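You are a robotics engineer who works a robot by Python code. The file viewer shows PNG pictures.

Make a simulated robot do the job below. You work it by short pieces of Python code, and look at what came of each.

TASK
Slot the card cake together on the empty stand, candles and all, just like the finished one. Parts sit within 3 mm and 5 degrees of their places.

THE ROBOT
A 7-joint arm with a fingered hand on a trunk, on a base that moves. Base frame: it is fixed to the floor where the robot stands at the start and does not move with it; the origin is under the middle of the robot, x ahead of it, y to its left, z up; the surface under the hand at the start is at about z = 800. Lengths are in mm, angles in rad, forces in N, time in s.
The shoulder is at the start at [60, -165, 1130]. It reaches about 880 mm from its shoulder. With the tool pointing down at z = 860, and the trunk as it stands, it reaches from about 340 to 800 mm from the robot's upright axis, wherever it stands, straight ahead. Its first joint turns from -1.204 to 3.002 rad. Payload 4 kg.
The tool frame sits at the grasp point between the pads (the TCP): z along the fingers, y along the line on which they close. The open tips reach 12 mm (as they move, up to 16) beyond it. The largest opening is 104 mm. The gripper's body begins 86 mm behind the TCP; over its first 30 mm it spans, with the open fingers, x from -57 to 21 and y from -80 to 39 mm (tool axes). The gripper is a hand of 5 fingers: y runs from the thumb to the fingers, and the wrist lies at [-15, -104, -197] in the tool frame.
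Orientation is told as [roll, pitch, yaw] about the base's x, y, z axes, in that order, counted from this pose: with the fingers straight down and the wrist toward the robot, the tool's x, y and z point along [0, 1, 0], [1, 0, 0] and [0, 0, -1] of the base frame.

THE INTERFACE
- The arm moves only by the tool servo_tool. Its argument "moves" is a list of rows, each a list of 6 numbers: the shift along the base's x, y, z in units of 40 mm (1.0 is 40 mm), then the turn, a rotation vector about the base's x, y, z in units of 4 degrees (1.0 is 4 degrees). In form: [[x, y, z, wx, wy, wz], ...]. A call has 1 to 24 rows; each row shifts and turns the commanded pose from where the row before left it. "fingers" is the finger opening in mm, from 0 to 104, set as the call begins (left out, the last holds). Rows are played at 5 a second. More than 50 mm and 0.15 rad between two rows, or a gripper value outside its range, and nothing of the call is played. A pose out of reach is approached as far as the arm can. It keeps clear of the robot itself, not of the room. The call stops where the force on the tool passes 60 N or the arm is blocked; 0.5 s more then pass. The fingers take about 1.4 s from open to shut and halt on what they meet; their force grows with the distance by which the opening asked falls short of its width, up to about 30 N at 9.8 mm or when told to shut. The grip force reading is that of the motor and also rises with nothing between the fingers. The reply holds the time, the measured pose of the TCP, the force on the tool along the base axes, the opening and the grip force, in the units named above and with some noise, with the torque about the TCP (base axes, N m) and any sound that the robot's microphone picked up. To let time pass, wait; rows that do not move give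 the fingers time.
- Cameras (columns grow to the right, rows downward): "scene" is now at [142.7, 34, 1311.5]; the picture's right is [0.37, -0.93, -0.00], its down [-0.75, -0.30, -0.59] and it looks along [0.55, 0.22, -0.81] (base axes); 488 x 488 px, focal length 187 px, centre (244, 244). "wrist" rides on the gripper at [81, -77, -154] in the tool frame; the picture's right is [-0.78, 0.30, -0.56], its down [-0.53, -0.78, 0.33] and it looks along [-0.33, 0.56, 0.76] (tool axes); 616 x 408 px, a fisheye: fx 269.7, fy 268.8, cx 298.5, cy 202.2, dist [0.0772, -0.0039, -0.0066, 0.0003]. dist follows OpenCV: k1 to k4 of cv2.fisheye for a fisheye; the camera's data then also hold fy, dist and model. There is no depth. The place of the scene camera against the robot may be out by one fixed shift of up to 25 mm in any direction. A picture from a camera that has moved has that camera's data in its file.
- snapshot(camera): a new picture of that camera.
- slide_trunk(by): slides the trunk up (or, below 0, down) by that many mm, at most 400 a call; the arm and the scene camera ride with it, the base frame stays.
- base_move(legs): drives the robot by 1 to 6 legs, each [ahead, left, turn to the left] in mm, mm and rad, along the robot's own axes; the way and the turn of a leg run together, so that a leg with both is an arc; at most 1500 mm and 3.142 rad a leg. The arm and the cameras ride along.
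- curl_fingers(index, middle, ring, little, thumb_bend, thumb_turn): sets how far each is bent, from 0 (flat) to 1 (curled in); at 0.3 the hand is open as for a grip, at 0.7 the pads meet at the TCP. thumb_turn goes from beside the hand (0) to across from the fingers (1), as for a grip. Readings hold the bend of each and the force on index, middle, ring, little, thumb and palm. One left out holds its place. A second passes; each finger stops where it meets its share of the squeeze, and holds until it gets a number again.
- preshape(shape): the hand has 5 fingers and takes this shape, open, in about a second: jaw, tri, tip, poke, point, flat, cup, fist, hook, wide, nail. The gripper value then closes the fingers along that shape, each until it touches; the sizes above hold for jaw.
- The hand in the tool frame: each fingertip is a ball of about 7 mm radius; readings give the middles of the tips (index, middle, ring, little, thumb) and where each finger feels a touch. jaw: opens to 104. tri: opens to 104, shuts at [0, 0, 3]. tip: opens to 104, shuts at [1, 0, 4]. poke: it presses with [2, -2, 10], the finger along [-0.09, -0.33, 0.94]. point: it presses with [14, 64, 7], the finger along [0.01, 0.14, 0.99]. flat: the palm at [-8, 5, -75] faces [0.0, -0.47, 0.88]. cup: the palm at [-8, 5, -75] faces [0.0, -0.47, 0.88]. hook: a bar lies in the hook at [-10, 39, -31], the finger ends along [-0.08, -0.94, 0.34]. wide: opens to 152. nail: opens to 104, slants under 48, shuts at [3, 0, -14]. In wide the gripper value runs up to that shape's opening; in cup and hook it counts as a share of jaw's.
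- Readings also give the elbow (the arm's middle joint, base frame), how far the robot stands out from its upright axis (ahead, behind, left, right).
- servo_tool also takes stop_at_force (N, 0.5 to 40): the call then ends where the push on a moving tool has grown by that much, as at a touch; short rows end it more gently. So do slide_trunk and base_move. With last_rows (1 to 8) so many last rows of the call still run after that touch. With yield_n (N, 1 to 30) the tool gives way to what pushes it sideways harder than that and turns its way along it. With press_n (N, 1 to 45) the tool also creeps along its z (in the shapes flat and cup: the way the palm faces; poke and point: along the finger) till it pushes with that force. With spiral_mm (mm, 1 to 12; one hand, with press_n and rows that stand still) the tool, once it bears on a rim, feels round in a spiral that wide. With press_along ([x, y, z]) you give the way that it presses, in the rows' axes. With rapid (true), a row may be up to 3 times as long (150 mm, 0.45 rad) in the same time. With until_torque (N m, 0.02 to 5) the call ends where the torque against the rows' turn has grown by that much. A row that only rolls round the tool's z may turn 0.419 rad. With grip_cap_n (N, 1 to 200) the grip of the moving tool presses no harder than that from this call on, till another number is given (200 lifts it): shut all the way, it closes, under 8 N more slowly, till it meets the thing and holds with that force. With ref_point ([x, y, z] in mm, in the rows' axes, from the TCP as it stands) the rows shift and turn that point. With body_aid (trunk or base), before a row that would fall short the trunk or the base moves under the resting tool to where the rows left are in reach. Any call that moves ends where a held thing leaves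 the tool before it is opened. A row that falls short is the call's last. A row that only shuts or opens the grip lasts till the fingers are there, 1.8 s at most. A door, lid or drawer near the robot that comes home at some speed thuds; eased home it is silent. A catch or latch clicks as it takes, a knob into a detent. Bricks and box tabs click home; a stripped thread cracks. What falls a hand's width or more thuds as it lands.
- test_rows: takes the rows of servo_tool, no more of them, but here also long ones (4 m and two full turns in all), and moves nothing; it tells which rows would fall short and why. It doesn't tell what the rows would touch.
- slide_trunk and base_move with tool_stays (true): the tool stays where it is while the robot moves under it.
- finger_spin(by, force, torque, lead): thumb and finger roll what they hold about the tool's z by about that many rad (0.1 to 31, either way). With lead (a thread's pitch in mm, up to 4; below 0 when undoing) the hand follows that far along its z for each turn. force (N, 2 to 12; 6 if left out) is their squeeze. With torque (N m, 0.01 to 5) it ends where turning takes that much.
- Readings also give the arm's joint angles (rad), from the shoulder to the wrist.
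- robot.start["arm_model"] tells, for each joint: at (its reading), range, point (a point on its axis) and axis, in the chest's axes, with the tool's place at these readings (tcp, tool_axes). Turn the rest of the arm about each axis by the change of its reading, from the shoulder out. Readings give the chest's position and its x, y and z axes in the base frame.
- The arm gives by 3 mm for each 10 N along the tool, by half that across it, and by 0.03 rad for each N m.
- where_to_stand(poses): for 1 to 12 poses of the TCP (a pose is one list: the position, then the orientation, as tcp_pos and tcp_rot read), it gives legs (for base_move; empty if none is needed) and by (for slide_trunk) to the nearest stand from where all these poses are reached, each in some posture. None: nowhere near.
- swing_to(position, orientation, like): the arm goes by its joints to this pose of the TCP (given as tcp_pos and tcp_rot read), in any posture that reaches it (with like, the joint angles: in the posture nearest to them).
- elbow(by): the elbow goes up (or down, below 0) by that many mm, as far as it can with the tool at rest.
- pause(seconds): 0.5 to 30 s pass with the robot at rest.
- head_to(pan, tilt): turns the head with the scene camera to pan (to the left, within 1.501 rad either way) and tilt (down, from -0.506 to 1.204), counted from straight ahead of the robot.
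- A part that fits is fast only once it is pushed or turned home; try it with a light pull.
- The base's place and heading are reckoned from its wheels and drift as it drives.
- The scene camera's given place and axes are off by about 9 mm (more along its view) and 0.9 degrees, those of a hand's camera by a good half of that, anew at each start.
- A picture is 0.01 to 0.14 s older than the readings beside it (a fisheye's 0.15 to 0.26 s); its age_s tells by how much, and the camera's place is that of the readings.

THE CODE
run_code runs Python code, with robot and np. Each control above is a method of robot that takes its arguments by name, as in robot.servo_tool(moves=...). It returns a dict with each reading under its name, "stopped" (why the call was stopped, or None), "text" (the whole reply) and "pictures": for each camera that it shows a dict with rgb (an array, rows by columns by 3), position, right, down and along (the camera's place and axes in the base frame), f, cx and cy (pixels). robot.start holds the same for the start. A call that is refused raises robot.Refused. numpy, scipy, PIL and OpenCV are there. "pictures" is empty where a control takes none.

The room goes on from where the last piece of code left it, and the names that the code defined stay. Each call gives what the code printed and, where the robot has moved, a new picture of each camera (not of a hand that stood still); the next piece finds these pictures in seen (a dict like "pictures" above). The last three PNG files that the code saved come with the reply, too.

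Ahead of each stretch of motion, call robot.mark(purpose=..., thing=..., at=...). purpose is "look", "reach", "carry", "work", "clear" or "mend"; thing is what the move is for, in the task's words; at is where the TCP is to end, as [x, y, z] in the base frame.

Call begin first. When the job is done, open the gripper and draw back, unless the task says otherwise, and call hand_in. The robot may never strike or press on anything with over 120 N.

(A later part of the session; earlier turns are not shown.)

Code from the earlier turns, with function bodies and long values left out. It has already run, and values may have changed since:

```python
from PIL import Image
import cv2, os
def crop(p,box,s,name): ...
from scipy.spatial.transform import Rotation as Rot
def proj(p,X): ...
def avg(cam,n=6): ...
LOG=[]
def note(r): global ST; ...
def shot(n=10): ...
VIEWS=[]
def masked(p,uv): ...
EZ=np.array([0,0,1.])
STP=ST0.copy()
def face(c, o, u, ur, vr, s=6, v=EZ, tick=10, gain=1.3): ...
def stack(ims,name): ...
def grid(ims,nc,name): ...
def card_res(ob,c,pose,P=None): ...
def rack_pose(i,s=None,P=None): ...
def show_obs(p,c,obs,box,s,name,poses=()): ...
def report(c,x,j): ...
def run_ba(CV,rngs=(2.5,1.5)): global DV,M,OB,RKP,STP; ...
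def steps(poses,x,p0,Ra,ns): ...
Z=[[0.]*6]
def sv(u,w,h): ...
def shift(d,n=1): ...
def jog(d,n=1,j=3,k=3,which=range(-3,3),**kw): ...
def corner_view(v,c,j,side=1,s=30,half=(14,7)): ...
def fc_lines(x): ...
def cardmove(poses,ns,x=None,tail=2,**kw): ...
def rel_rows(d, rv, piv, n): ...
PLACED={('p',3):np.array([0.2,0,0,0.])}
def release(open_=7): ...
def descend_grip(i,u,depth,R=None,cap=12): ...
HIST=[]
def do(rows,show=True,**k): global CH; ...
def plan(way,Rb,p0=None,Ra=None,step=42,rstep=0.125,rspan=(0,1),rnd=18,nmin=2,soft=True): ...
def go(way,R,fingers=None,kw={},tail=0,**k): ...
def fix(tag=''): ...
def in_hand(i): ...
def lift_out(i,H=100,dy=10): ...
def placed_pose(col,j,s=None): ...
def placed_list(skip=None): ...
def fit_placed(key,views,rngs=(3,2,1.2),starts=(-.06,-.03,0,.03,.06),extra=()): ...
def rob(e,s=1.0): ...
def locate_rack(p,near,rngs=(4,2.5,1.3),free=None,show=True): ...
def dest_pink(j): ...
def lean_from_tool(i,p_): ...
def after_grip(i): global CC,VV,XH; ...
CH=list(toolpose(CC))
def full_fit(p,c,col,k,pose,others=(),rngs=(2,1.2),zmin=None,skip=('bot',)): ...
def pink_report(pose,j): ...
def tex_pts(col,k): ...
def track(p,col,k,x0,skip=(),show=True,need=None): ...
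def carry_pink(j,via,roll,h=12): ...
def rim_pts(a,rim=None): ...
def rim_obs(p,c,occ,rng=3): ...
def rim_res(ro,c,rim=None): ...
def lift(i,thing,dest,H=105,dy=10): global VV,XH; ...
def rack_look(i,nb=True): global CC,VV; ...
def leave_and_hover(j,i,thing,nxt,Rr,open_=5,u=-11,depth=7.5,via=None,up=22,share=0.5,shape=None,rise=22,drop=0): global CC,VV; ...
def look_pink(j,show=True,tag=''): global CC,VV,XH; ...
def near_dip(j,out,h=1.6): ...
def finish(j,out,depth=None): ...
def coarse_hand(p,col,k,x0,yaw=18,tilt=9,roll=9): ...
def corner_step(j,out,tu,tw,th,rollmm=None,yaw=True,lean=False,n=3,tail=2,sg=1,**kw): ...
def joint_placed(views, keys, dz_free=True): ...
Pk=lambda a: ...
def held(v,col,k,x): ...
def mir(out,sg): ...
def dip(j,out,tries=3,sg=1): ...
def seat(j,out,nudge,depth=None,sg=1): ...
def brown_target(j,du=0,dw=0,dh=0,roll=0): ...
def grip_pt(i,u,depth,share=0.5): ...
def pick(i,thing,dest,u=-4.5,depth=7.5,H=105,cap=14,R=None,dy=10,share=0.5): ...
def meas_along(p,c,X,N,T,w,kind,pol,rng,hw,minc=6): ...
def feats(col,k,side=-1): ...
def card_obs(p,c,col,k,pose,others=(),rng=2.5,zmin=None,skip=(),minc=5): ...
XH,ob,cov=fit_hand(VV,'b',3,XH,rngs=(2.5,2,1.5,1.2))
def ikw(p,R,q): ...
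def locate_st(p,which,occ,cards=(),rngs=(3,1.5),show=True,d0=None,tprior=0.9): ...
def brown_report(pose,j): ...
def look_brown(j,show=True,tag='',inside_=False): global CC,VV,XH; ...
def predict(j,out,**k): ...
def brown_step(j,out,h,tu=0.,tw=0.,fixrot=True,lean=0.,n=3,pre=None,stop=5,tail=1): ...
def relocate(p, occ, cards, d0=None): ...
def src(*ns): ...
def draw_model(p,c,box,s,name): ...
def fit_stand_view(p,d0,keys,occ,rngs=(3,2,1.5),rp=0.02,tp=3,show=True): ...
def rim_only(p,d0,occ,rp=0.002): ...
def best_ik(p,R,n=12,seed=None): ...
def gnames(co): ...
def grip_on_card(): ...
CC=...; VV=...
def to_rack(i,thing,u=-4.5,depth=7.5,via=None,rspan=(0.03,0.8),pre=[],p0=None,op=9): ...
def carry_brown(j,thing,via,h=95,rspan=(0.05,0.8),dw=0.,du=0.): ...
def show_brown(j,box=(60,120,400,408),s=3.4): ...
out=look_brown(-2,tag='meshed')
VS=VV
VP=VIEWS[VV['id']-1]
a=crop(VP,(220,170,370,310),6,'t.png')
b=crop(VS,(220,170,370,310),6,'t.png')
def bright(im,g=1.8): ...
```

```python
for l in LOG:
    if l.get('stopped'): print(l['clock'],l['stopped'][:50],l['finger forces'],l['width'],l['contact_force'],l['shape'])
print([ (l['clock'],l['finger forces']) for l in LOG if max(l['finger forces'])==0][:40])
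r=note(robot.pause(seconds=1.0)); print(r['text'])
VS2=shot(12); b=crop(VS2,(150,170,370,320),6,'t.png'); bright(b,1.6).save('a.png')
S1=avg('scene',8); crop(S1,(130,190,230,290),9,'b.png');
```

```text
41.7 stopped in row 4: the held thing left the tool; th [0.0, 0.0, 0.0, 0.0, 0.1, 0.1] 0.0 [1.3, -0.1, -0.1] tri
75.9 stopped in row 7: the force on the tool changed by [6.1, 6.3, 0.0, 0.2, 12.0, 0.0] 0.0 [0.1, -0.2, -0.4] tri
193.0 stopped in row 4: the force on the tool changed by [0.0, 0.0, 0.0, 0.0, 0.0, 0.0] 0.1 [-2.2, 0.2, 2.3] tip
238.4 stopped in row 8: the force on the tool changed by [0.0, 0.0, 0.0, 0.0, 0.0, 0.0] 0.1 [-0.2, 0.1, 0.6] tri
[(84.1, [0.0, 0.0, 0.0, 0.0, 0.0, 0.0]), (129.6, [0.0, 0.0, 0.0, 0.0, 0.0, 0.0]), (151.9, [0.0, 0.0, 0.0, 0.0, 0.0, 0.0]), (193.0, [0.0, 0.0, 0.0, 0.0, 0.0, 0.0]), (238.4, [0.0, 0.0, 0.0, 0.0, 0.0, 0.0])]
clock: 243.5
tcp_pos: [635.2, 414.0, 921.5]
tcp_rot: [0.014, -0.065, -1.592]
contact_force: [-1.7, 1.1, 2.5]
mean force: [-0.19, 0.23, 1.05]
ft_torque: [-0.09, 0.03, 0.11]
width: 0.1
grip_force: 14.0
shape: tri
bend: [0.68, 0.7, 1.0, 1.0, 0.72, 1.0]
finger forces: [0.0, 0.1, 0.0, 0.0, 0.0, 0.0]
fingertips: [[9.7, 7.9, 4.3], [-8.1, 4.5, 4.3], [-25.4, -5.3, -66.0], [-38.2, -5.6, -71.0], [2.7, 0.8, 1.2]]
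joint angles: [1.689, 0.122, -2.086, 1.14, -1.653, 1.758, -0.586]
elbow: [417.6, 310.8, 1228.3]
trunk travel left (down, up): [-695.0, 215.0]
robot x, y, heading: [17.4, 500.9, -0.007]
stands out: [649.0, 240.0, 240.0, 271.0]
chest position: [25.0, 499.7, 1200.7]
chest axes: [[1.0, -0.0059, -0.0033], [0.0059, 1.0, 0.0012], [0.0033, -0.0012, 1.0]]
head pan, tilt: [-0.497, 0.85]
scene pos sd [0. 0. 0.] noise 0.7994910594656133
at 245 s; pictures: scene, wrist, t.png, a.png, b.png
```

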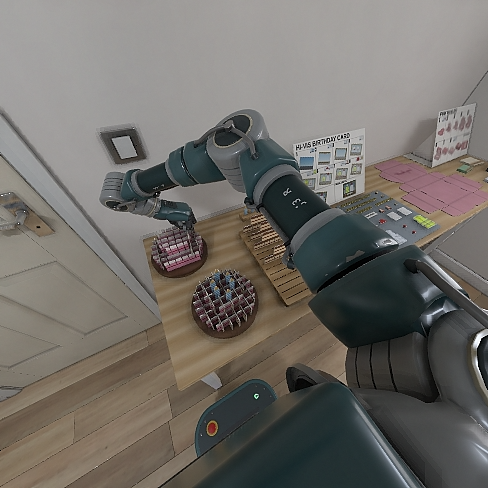

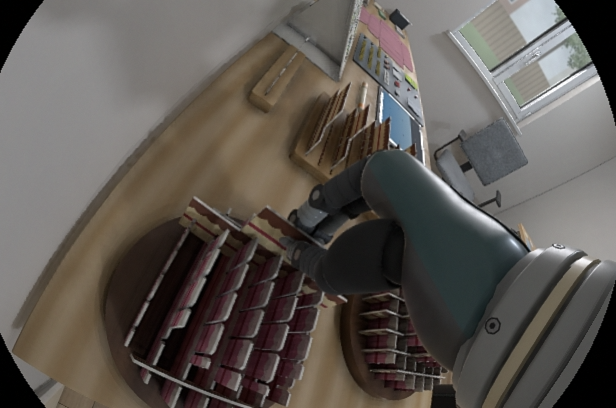

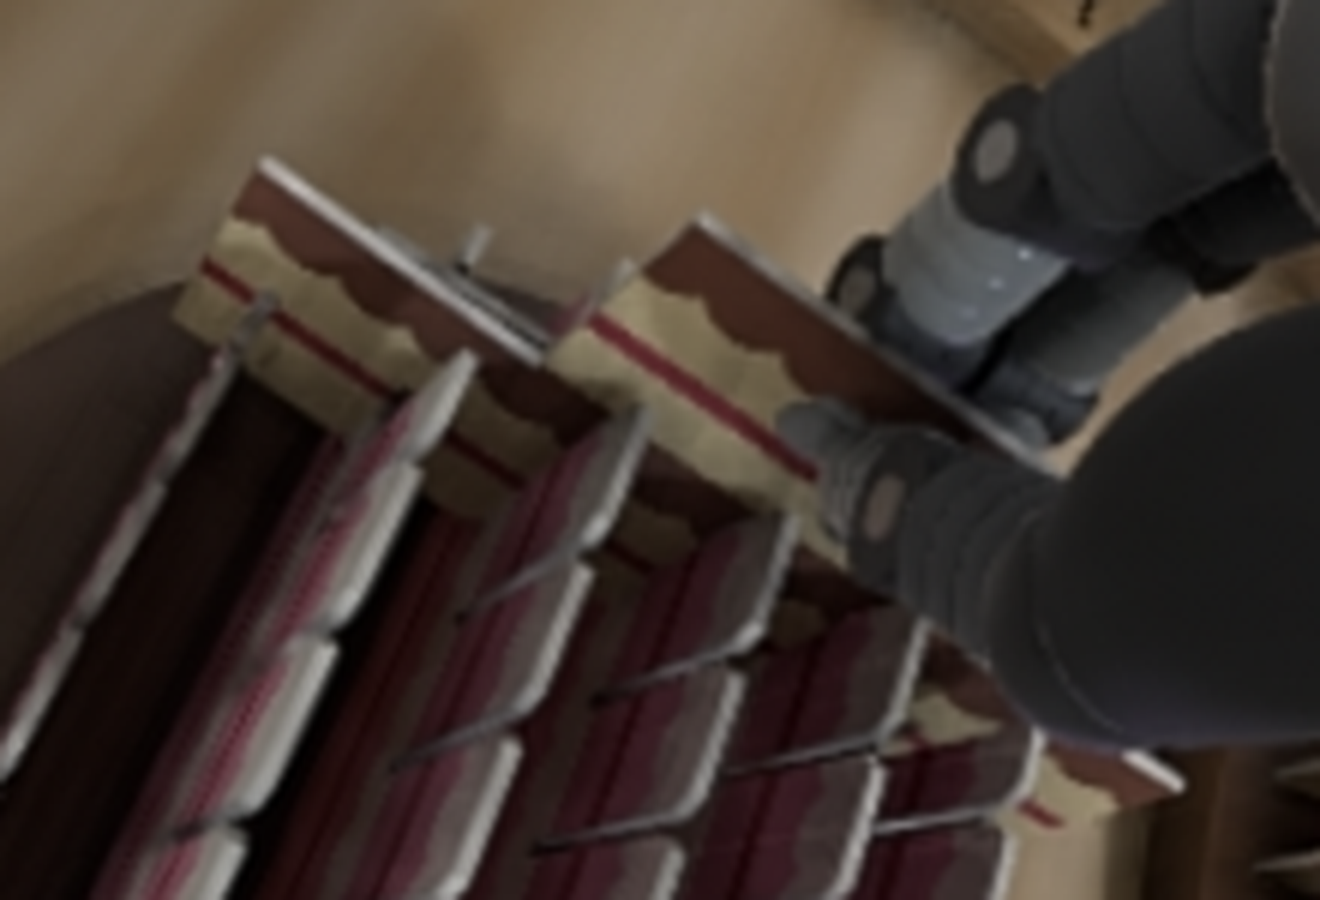

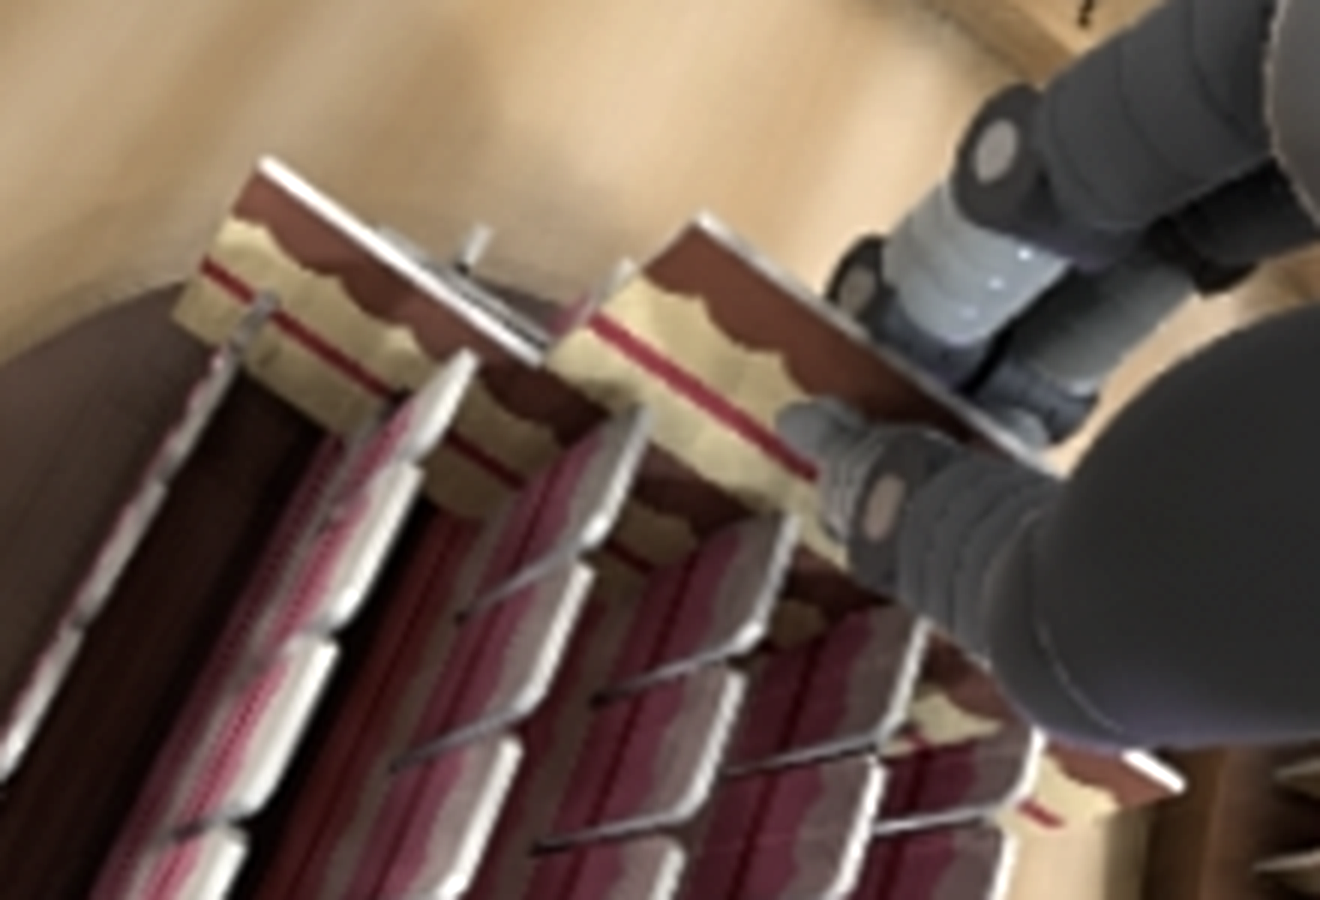

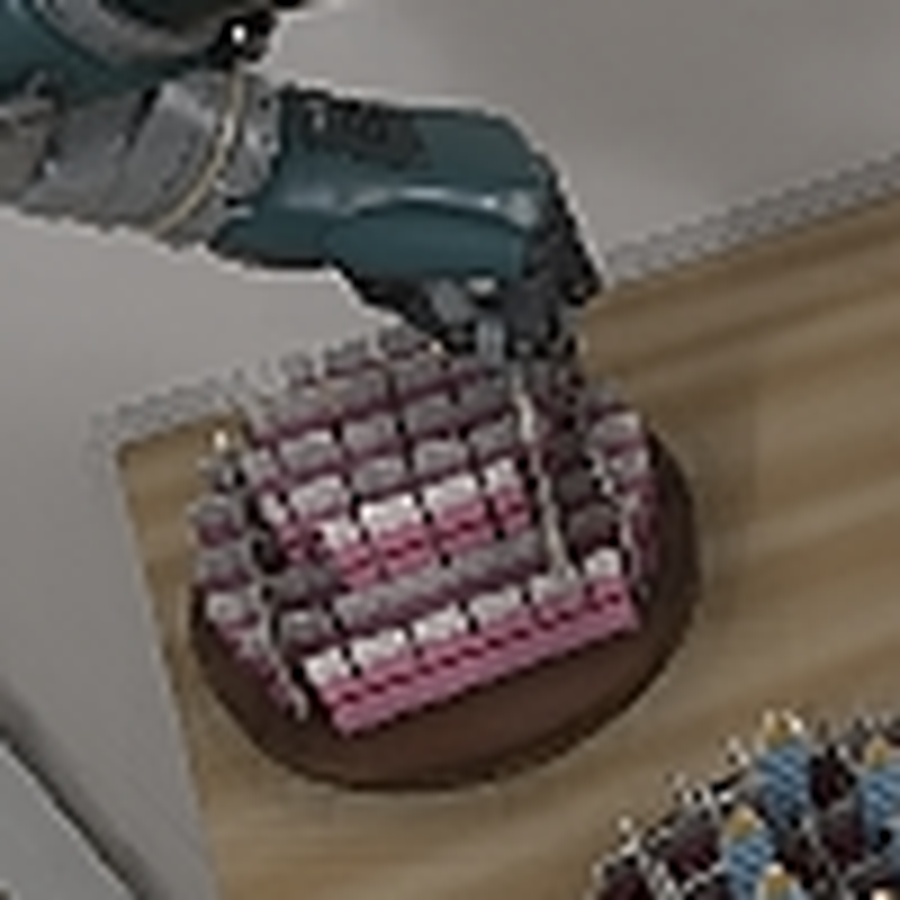

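```python
robot.mark(purpose='clear',thing='tall brown card',at=list(map(float,CH[0]+[0,0,40])))
r=do(Z*3,fingers=14); print(r['fingertips'])
VV=shot(12); VV['open']=True
CC=locate_st(VV,[],placed_list()+[('b',2,brown_target(-2,0,0,10))],cards=list(PLACED),rngs=(4,2.5,1.5),tprior=1.5); fix('opened')
def find_brown(j,hs=(0,5,10,16,22,28,35,42)):
    best=None
    for h in hs:
        try: ps,ob,sd=full_fit(VV,CC,'b',abs(j),brown_target(j,0,0,h),placed_list(('b',j)),rngs=(3,2,1.2),zmin=STP[2]+2)
        except Exception as ex: continue
        e=card_res(ob,CC,ps); n=(np.abs(e)<0.35).sum()
        if best is None or n>best[0]: best=(n,ps,ob,sd,len(e))
    print('inl',best[0],'/',best[4],'sd',best[3][:3]); brown_report(best[1],j); return best
bb=find_brown(-2)
im=show_obs(VV,CC,[bb[2]],np.array([140,170,370,340]),5.5,'a.png',[('b',2,brown_target(-2))]); bright(im,1.5).save('a.png')
```

```text
t 246.8 stop None p [635.2, 414.0, 921.2] rot [0.014, -0.061, -1.594] F [-0.6, -0.4, -0.1] T [0.01, 0.02, 0.01] w 14.0 g 0.1 ff [0.0, 0.0, 0.0, 0.0, 0.0, 0.0]
   mean force [-0.05, 0.16, 0.42]
[[9.0, 14.7, 3.7], [-9.2, 13.6, 4.0], [-25.1, -7.1, -55.6], [-36.1, -7.7, -61.5], [0.3, -14.4, 3.1]]
locate rim 15 mad 0.11 cards [21, 0, 227, 202, 54, 34, 24, 37, 28] mad 0.08 d [-0.81 -1.19 -0.57] [-0.92  1.06 -1.41]
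opened tool [635.03 414.79 920.6 ] actual-chain [-0.07  0.59 -0.4 ] [1.93 1.05 0.32]
inl 105 / 110 sd [0.14 0.37 1.01]
far end (u,w,h) [ 0.45 -0.02  1.88]  near end [ 0.45 -0.77  1.62]  lean deg -0.03
at 247 s; pictures: scene, wrist, a.png
```

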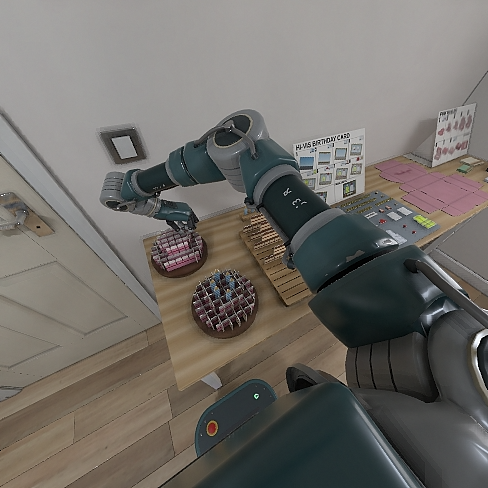

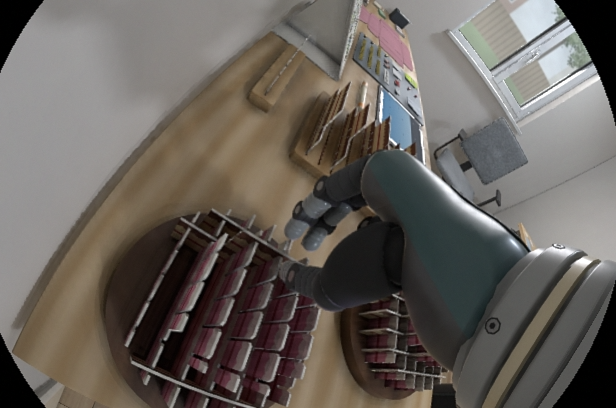

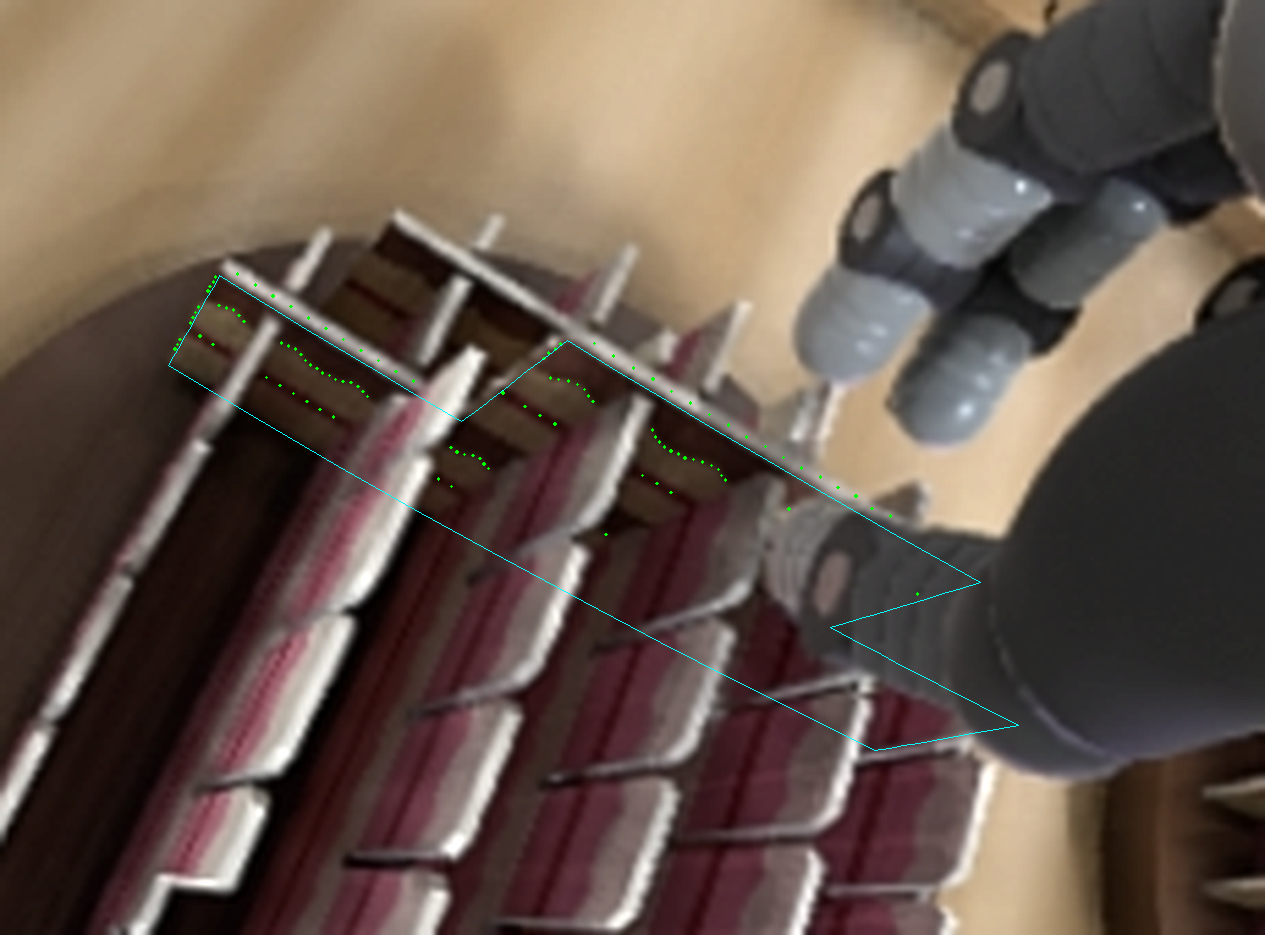

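```python
PLACED['b',-2]=np.zeros(4)
p_=CH[0].copy()
to_rack(6,'tall brown card with two notches',u=-6.5,via=[p_+[-3,-6,26],[570,310,962]],rspan=(0.1,0.85))
draw_model(VV,CC,(100,60,460,408),3,'a.png')
t,R=rack_pose(9); stack([face(CC,t-R[:,1],R[:,0],(-60,60),(55,95),s=10,tick=11)],'b.png')
```

```text
19 every row is in reach
t 251.0 stop None p [439.6, 120.6, 914.2] rot [0.005, -0.002, -0.045] F [1.0, 0.1, 0.4] T [0.01, 0.01, -0.02] w 8.4 g 0.0 ff [0.0, 0.0, 0.0, 0.1, 0.1, 0.0]
[1.892, 1.745, -2.15, 2.155, -2.154, 0.834, -2.475] [41.6, -4.7, 1177.6]
  card 6 279 281 [-0.18  0.05] lean 30 was 28
rack locate n 686 inl 621 grooves 88 d [0.56 0.99 0.32] [ 0.09 -0.2   0.97] card [-0.16  0.05] [31.14  0.39] was 30.450434483999402
rack hover tool [440.42 119.54 914.54] actual-chain [-0.53  0.33  1.39] [4.47 0.19 0.44]
at 251 s; pictures: scene, wrist, a.png, b.png
```

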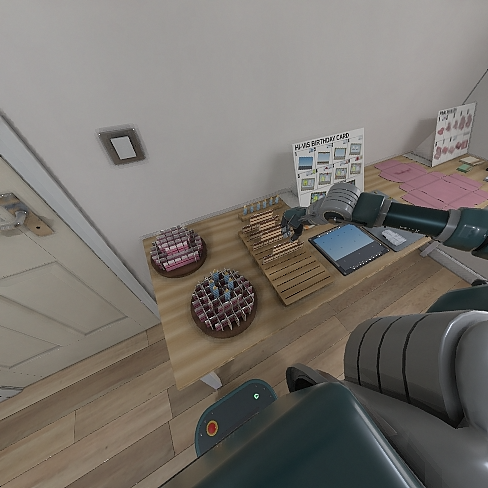

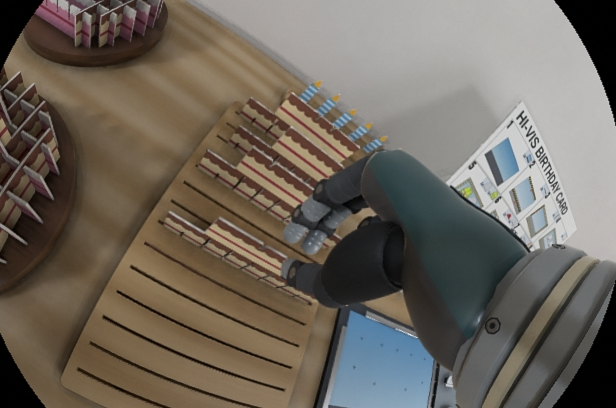

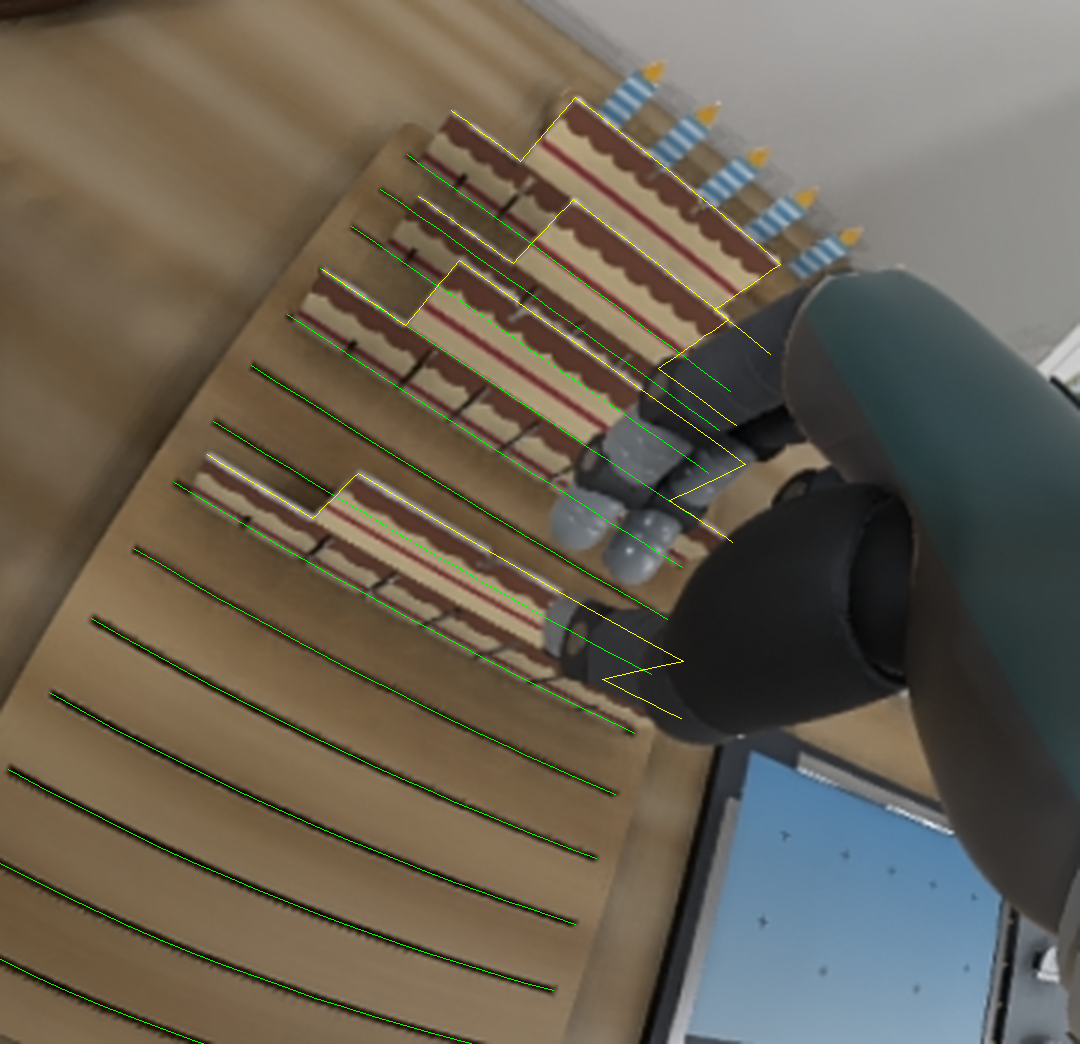

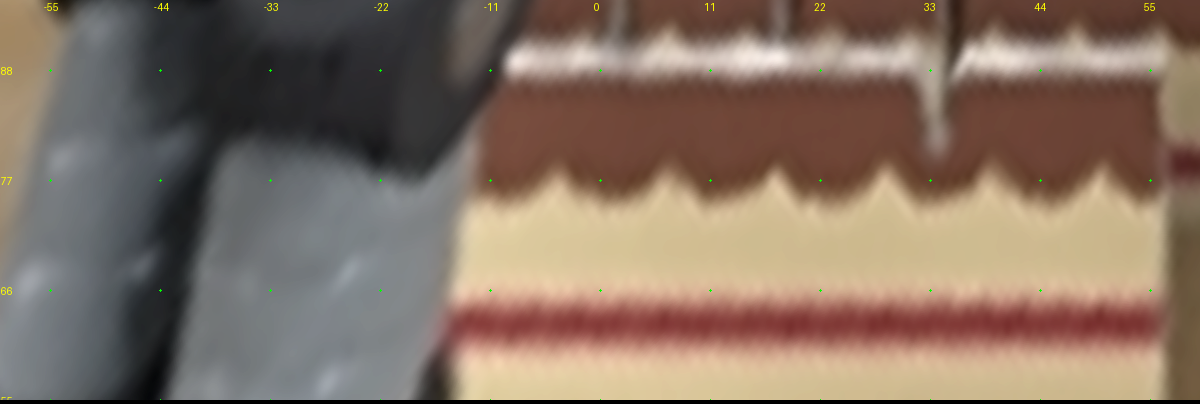

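```python
dest=brown_target(-1)[0]+[-6.5,0,116]
ok=pick(6,'tall brown card with two notches',dest,u=-6.5,depth=7.5,H=105,cap=14,dy=10)
print(ok,XH); grip_on_card()
if ok:
    out=carry_brown(-1,'tall brown card with two notches',[[560,250,1008]],dw=0.0)
    show_brown(-1)
```

```text
t 252.4 stop None p [442.1, 118.6, 888.1] rot [0.005, -0.002, -0.045] F [0.3, -0.6, -0.4] T [0.01, 0.02, 0.01] w 8.4 g 0.0 ff [0.0, 0.0, 0.0, 0.0, 0.1, 0.1]
t 253.5 stop None p [440.9, 117.7, 888.4] rot [0.005, -0.002, -0.045] F [-0.3, -0.2, -0.6] T [-0.01, -0.04, 0.01] w 0.0 g 14.3 ff [6.1, 7.0, 0.0, 0.0, 13.0, 0.1]
   mean force [-0.1, 0.0, 0.27]
   tips [[8.1, 7.4, 4.4], [-9.7, 7.2, 4.1]] [0.0, -5.4, 2.8]
rack locate n 595 inl 549 grooves 84 d [1.63 1.28 0.8 ] [ 0.21 -0.56 -0.2 ] card [-0.55  0.02] [48.14 -0.23] was 25.51889073396746
grip tool [441.85 117.62 888.57] actual-chain [ 0.57 -1.46  0.42] [ 3.77  1.15 -0.16]
   lean from tool 29
t 255.7 stop None p [436.2, 128.5, 994.6] rot [0.005, -0.002, -0.045] F [-1.2, 1.1, -0.1] T [-0.02, 0.02, -0.03] w 0.0 g 14.3 ff [6.8, 6.5, 0.1, 0.0, 13.1, 0.0]
hand fit t [ 1.32 -5.31 86.3 ] deg [ 4.23 -4.52  1.41] sd [0.1  0.07 0.25] [0.05 0.13 0.05] n 318 inl 307 mad 0.059
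True [ 1.32 -5.31 86.3   0.07 -0.08  0.02]
tips in card frame: index [ 0.51  6.53 82.9 ] middle [-18.19   5.62  81.73] thumb [-7.97 -6.13 82.9 ]
[ 632.36  437.26 1000.93] [ 0.08 -0.07 -1.58]
19 every row is in reach
t 259.7 stop None p [632.9, 438.0, 1001.2] rot [0.078, -0.076, -1.584] F [-0.5, -0.2, -0.1] T [0.0, 0.01, 0.01] w 0.0 g 14.5 ff [6.3, 6.3, 0.0, 0.0, 12.5, 0.0]
[1.834, 0.105, -2.046, 1.215, -1.602, 1.843, -0.55]
locate rim 37 mad 0.06 cards [19, 16, 0, 133, 180, 160, 34, 0, 37, 20] mad 0.08 d [-0.52  0.22  0.47] [-0.22  0.24 -0.08]
hover tool [ 632.03  437.66 1001.45] act-chain [-0.33  0.41  0.52] in hand deg [ 4.78 -4.38  1.1 ] z 86.1 n 328 inl 0.99 sdz 0.20
far end (u,w,h) [-0.34 -1.56 95.81]  near end [-0.33 -0.27 95.47]  lean deg 0.34
at 260 s; pictures: scene, wrist, a.png, b.png
```

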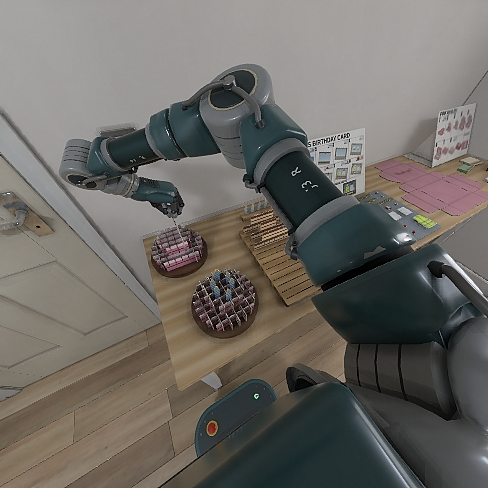

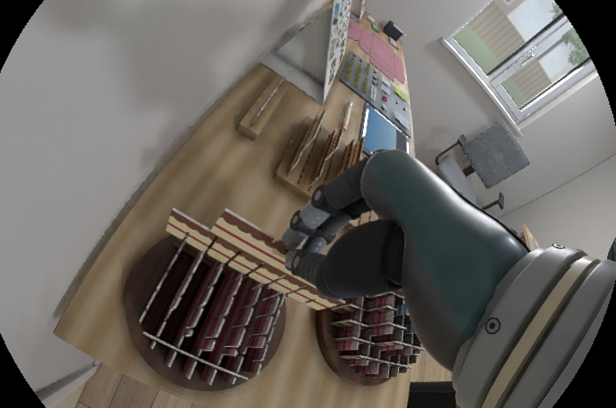

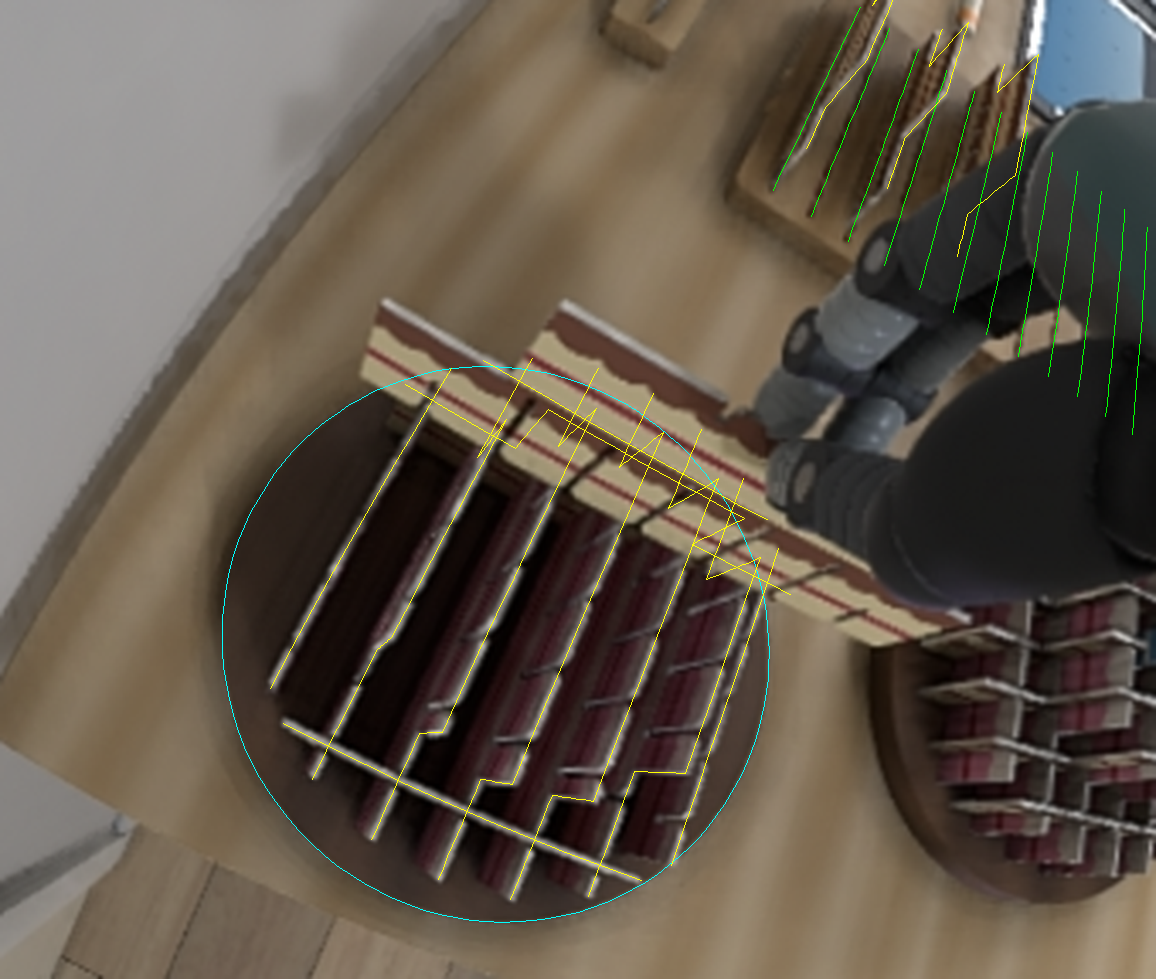

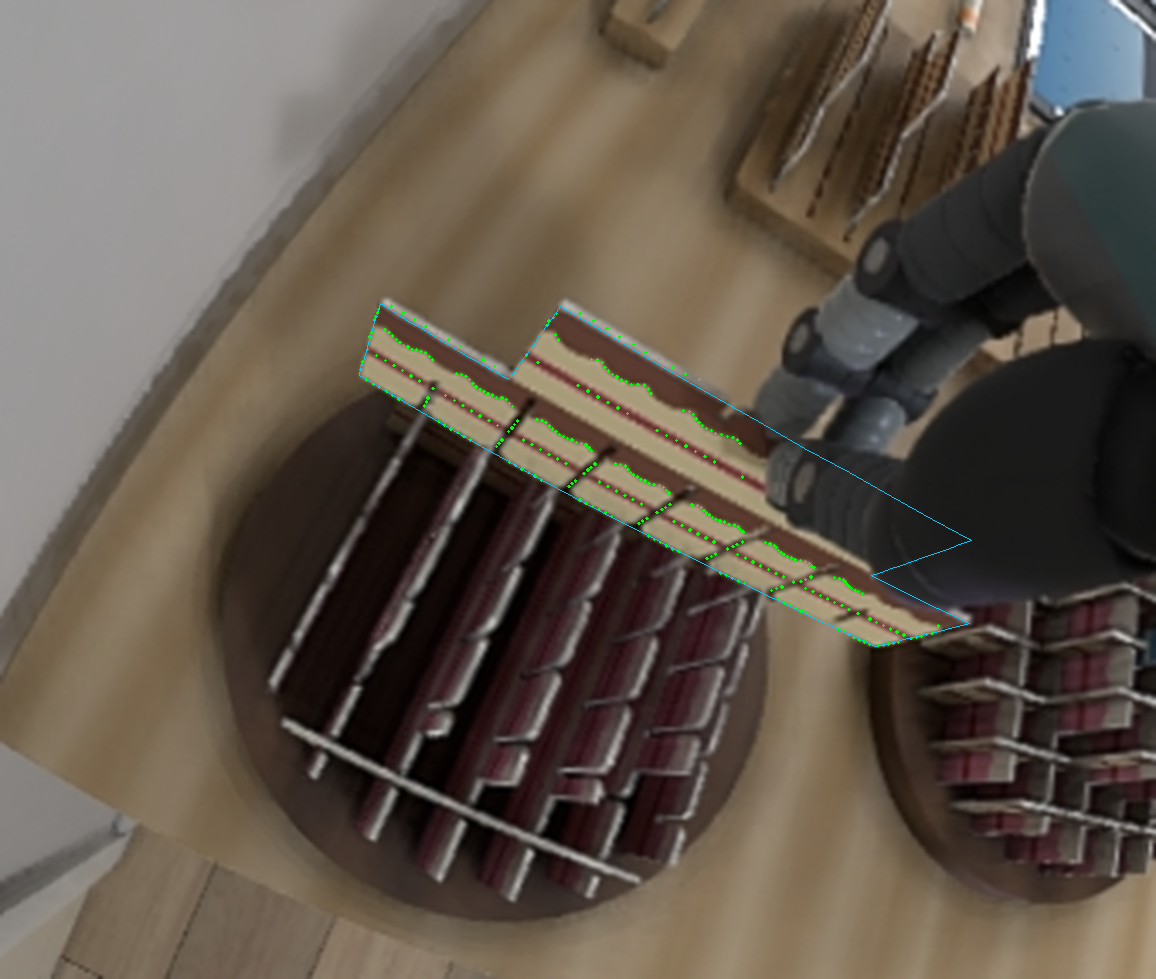

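```python
def ef(): 
    e=HIST[-1][2]-np.array([0.1,0.4,0]); t0,B=brown_target(0); return e@B[:,0],e@B[:,1]
tu,tw=ef(); print(tu,tw)
r=brown_step(-1,out,51,tu=tu,tw=tw,lean=1.0,n=1,pre=91,stop=2.5,tail=1)
out=look_brown(-1,tag='upper'); show_brown(-1)
```

```text
-0.43130330084865953 0.00967662523026628
t 261.4 stop stopped in row 5: the force on the tool changed by as much as was asked; the commanded pose now lies on the row's line, as far along as the tool got p [632.9, 437.4, 979.7] rot [0.079, -0.075, -1.59] F [0.8, 0.1, 0.1] T [0.02, 0.03, 0.01] w 0.0 g 14.2 ff [0.0, 0.1, 0.0, 0.0, 0.1, 0.0]
  coarse search
locate rim 33 mad 0.10 cards [16, 16, 0, 155, 188, 104, 33, 0, 37, 28] mad 0.13 d [-0.45 -0.01 -0.69] [-1.15  1.14  0.73]
upper tool [632.04 437.57 979.39] act-chain [-0.86  0.17 -0.31] in hand deg [-2.15  7.86  4.81] z 68.8 n 162 inl 0.86 sdz 1.38
far end (u,w,h) [ 17.76   1.95 111.35]  near end [22.2  -6.55 73.66]  lean deg -6.44
at 261 s; pictures: scene, wrist, a.png, b.png
```

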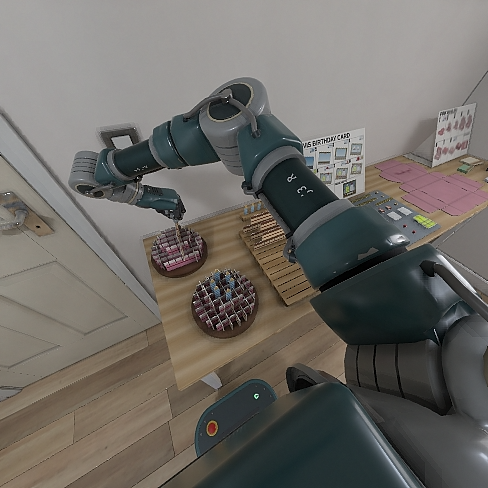

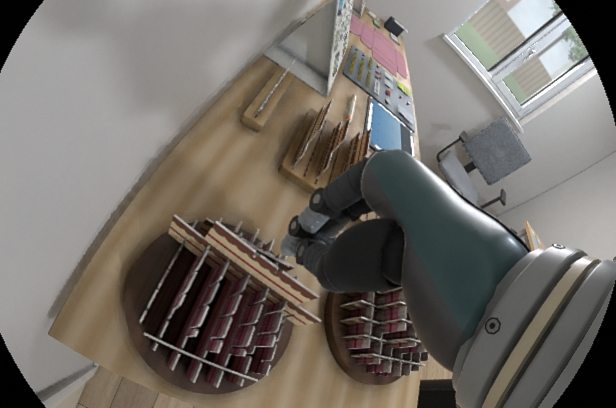

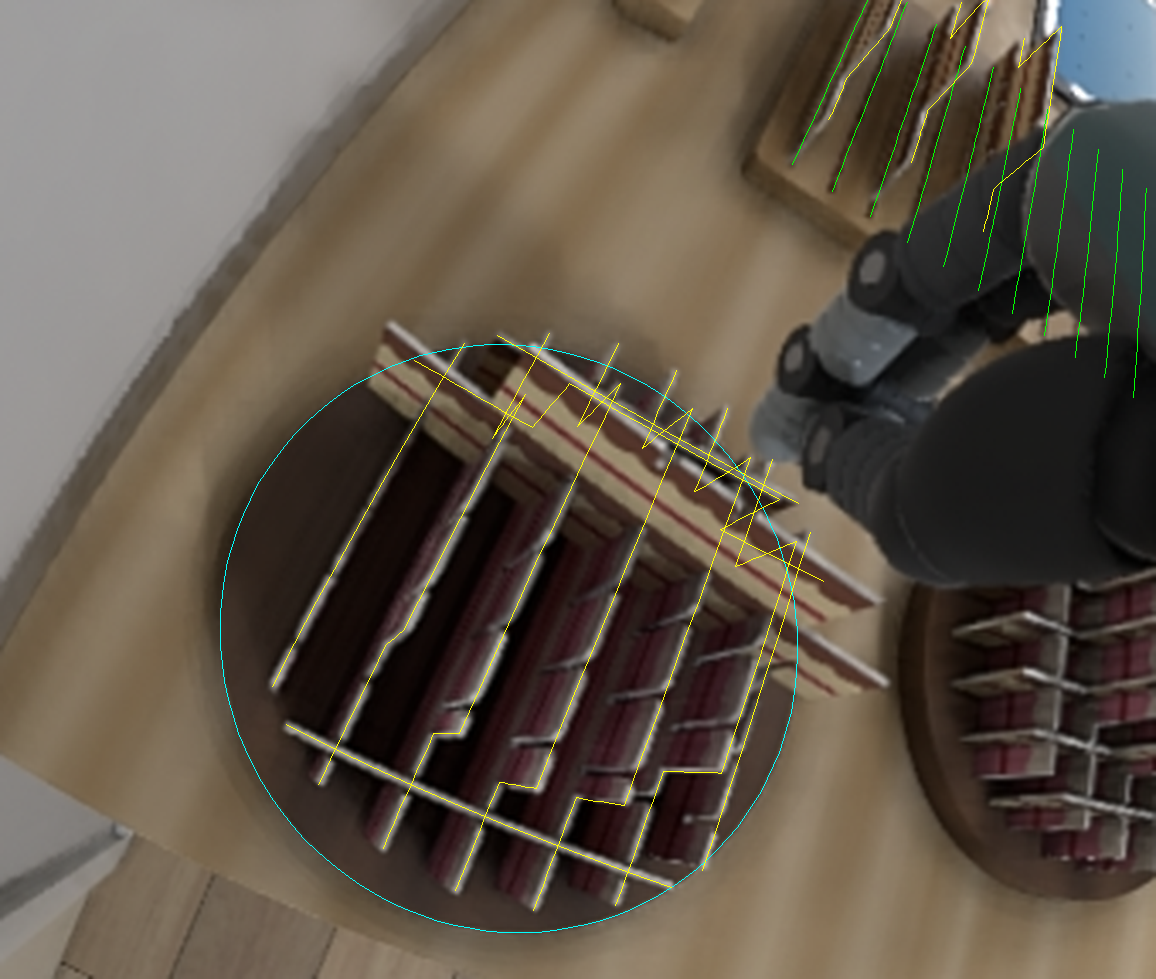

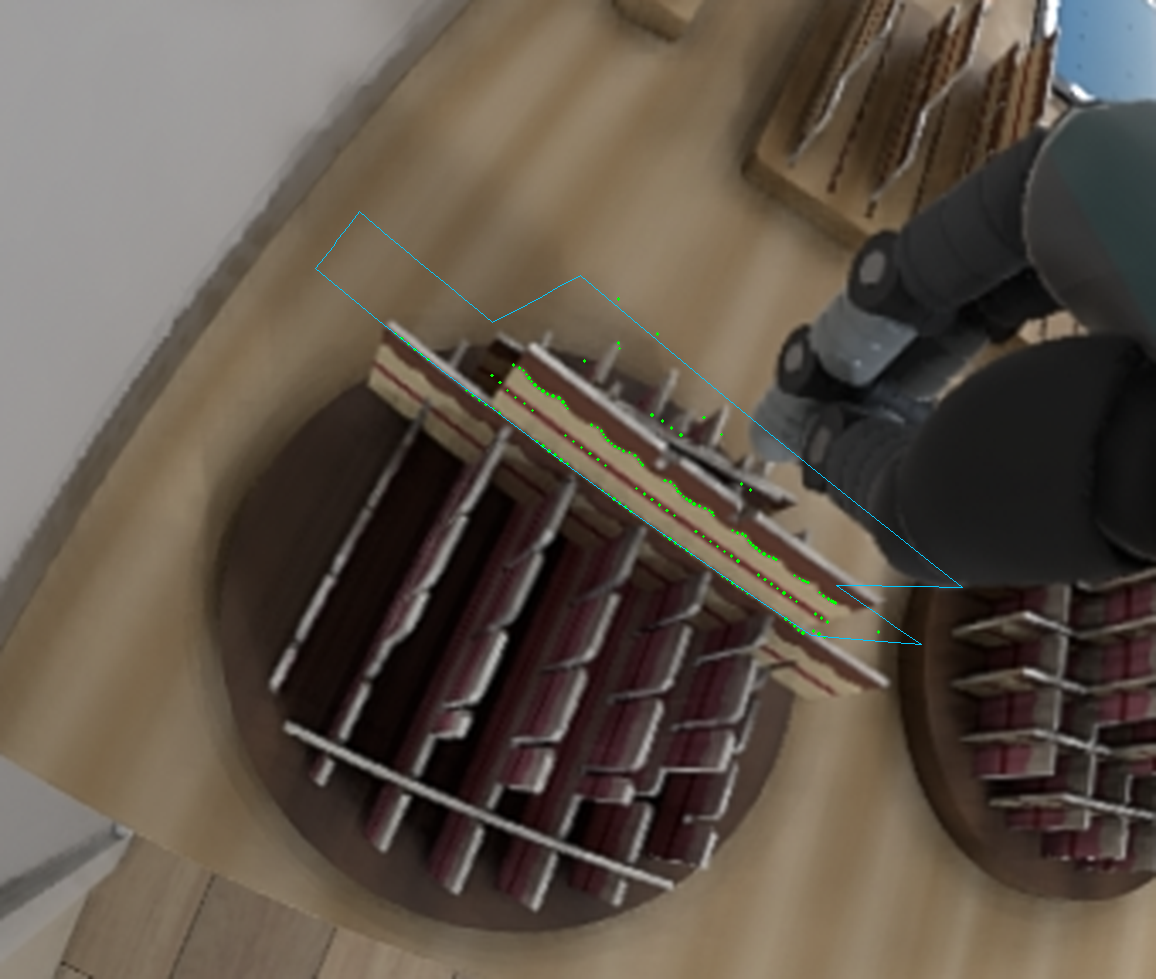

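```python
print(ST['text'])
VV=shot(14); VV['open']=False
CC=locate_st(VV,[],placed_list()+[('b',1,brown_target(-1,0,0,42))],cards=list(PLACED),rngs=(4,2.5,1.5),tprior=1.5); fix('slipped')
def bpose(j,s):
    t,R=brown_target(j,s[0],s[1],s[2]); t0,B=brown_target(j)
    return t,Rot.from_rotvec(EZ*s[3]).as_matrix()@Rot.from_rotvec(B[:,0]*s[4]).as_matrix()@Rot.from_rotvec(B[:,1]*s[5]).as_matrix()@B
def coarse_world(p,c,j,k,G,occ):
    Q,C=tex_pts('b',k); img=cv2.GaussianBlur(p['f32'],(0,0),0.7); keep=Q[:,2]>44; Q=Q[keep]; C=C[keep]
    def score(s):
        t,R=bpose(j,s); uv=proj(c,t+Q@R.T); ok=~masked(p,uv); u=uv[ok].astype(np.float32)
        I=cv2.remap(img,u[None,:,0],u[None,:,1],cv2.INTER_LINEAR)[0]+1; E=C[ok]
        g=np.median(I.sum(1)/E.sum(1)); d=np.linalg.norm(I/I.sum(1,keepdims=True)-E/E.sum(1,keepdims=True),axis=1)/0.04+np.abs(np.log(I.sum(1)/E.sum(1)/g))/0.35
        return np.mean(np.exp(-d))
    sc=np.array([score(g) for g in G]); res=[]
    for n in np.argsort(-sc)[:8]:
        ps,ob,sd=full_fit(p,c,'b',k,bpose(j,G[n]),occ,rngs=(3,2,1.2),zmin=STP[2]+2,skip=()); e=card_res(ob,c,ps); res.append(((np.abs(e)<0.3).sum(),len(e),ps,ob,sd))
    res.sort(key=lambda x:-x[0]); return res
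G=[np.array([0,w,h,y,l,0]) for w in np.arange(-16,12,2.) for h in (36,39,42,45,48) for y in np.arange(-.2,.2,.025) for l in np.arange(-.15,.16,.05)]
res=coarse_world(VV,CC,-1,1,G,placed_list())
for x in res[:4]: print(x[0],x[1],x[4][:3],end=' '); brown_report(x[2],-1)
im=show_obs(VV,CC,[res[0][3]],np.array([140,190,350,345]),6,'a.png',[('b',1,res[0][2])]); bright(im,1.5).save('a.png')
bright(crop(VV,(140,190,350,345),6,'b.png'),1.6).save('b.png')
S1=avg('scene',8); crop(S1,(130,190,230,290),9,'c.png');
```

```text
clock: 261.4
tcp_pos: [632.9, 437.4, 979.7]
tcp_rot: [0.079, -0.075, -1.59]
contact_force: [0.8, 0.1, 0.1]
ft_torque: [0.02, 0.03, 0.01]
width: 0.0
grip_force: 14.2
shape: tri
bend: [0.72, 0.72, 1.0, 1.0, 0.72, 1.0]
finger forces: [0.0, 0.1, 0.0, 0.0, 0.1, 0.0]
fingertips: [[8.4, 0.7, 2.1], [-8.8, 3.0, 2.2], [-25.4, -4.1, -65.9], [-36.7, -4.9, -71.6], [-0.4, 3.3, -0.8]]
joint angles: [1.796, 0.101, -2.058, 1.203, -1.618, 1.819, -0.532]
elbow: [414.9, 317.3, 1264.7]
joints allow a turn about the tool's z of: [3.665, -2.269]
trunk travel left (down, up): [-694.0, 216.0]
robot x, y, heading: [17.4, 500.9, -0.007]
stands out: [637.0, 240.0, 240.0, 261.0]
chest position: [26.1, 499.1, 1198.0]
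chest axes: [[1.0, -0.0059, -0.0033], [0.0059, 1.0, 0.0011], [0.0033, -0.0012, 1.0]]
head pan, tilt: [-0.497, 0.85]
stopped in row 5: the force on the tool changed by as much as was asked; the commanded pose now lies on the row's line, as far along as the tool got
locate rim 36 mad 0.08 cards [18, 17, 0, 165, 182, 106, 32, 19, 37, 2] mad 0.13 d [-0.2  -0.06 -0.53] [-1.15  1.12  0.66]
slipped tool [632.04 437.56 979.32] actual-chain [-0.86  0.16 -0.38] [ 0.6  -0.15  0.43]
331 336 [0.08 0.07 0.21] far end (u,w,h) [-0.83  9.11 42.47]  near end [  1.13 -16.66  42.54]  lean deg 0.29
331 336 [0.07 0.07 0.21] far end (u,w,h) [-0.8   9.1  42.51]  near end [  1.16 -16.64  42.5 ]  lean deg 0.28
331 336 [0.08 0.07 0.21] far end (u,w,h) [-0.81  9.11 42.47]  near end [  1.14 -16.64  42.49]  lean deg 0.29
331 336 [0.08 0.07 0.21] far end (u,w,h) [-0.83  9.11 42.45]  near end [  1.13 -16.67  42.58]  lean deg 0.29
scene pos sd [0. 0. 0.] noise 0.6957453185451319
at 261 s; pictures: a.png, b.png, c.png
```

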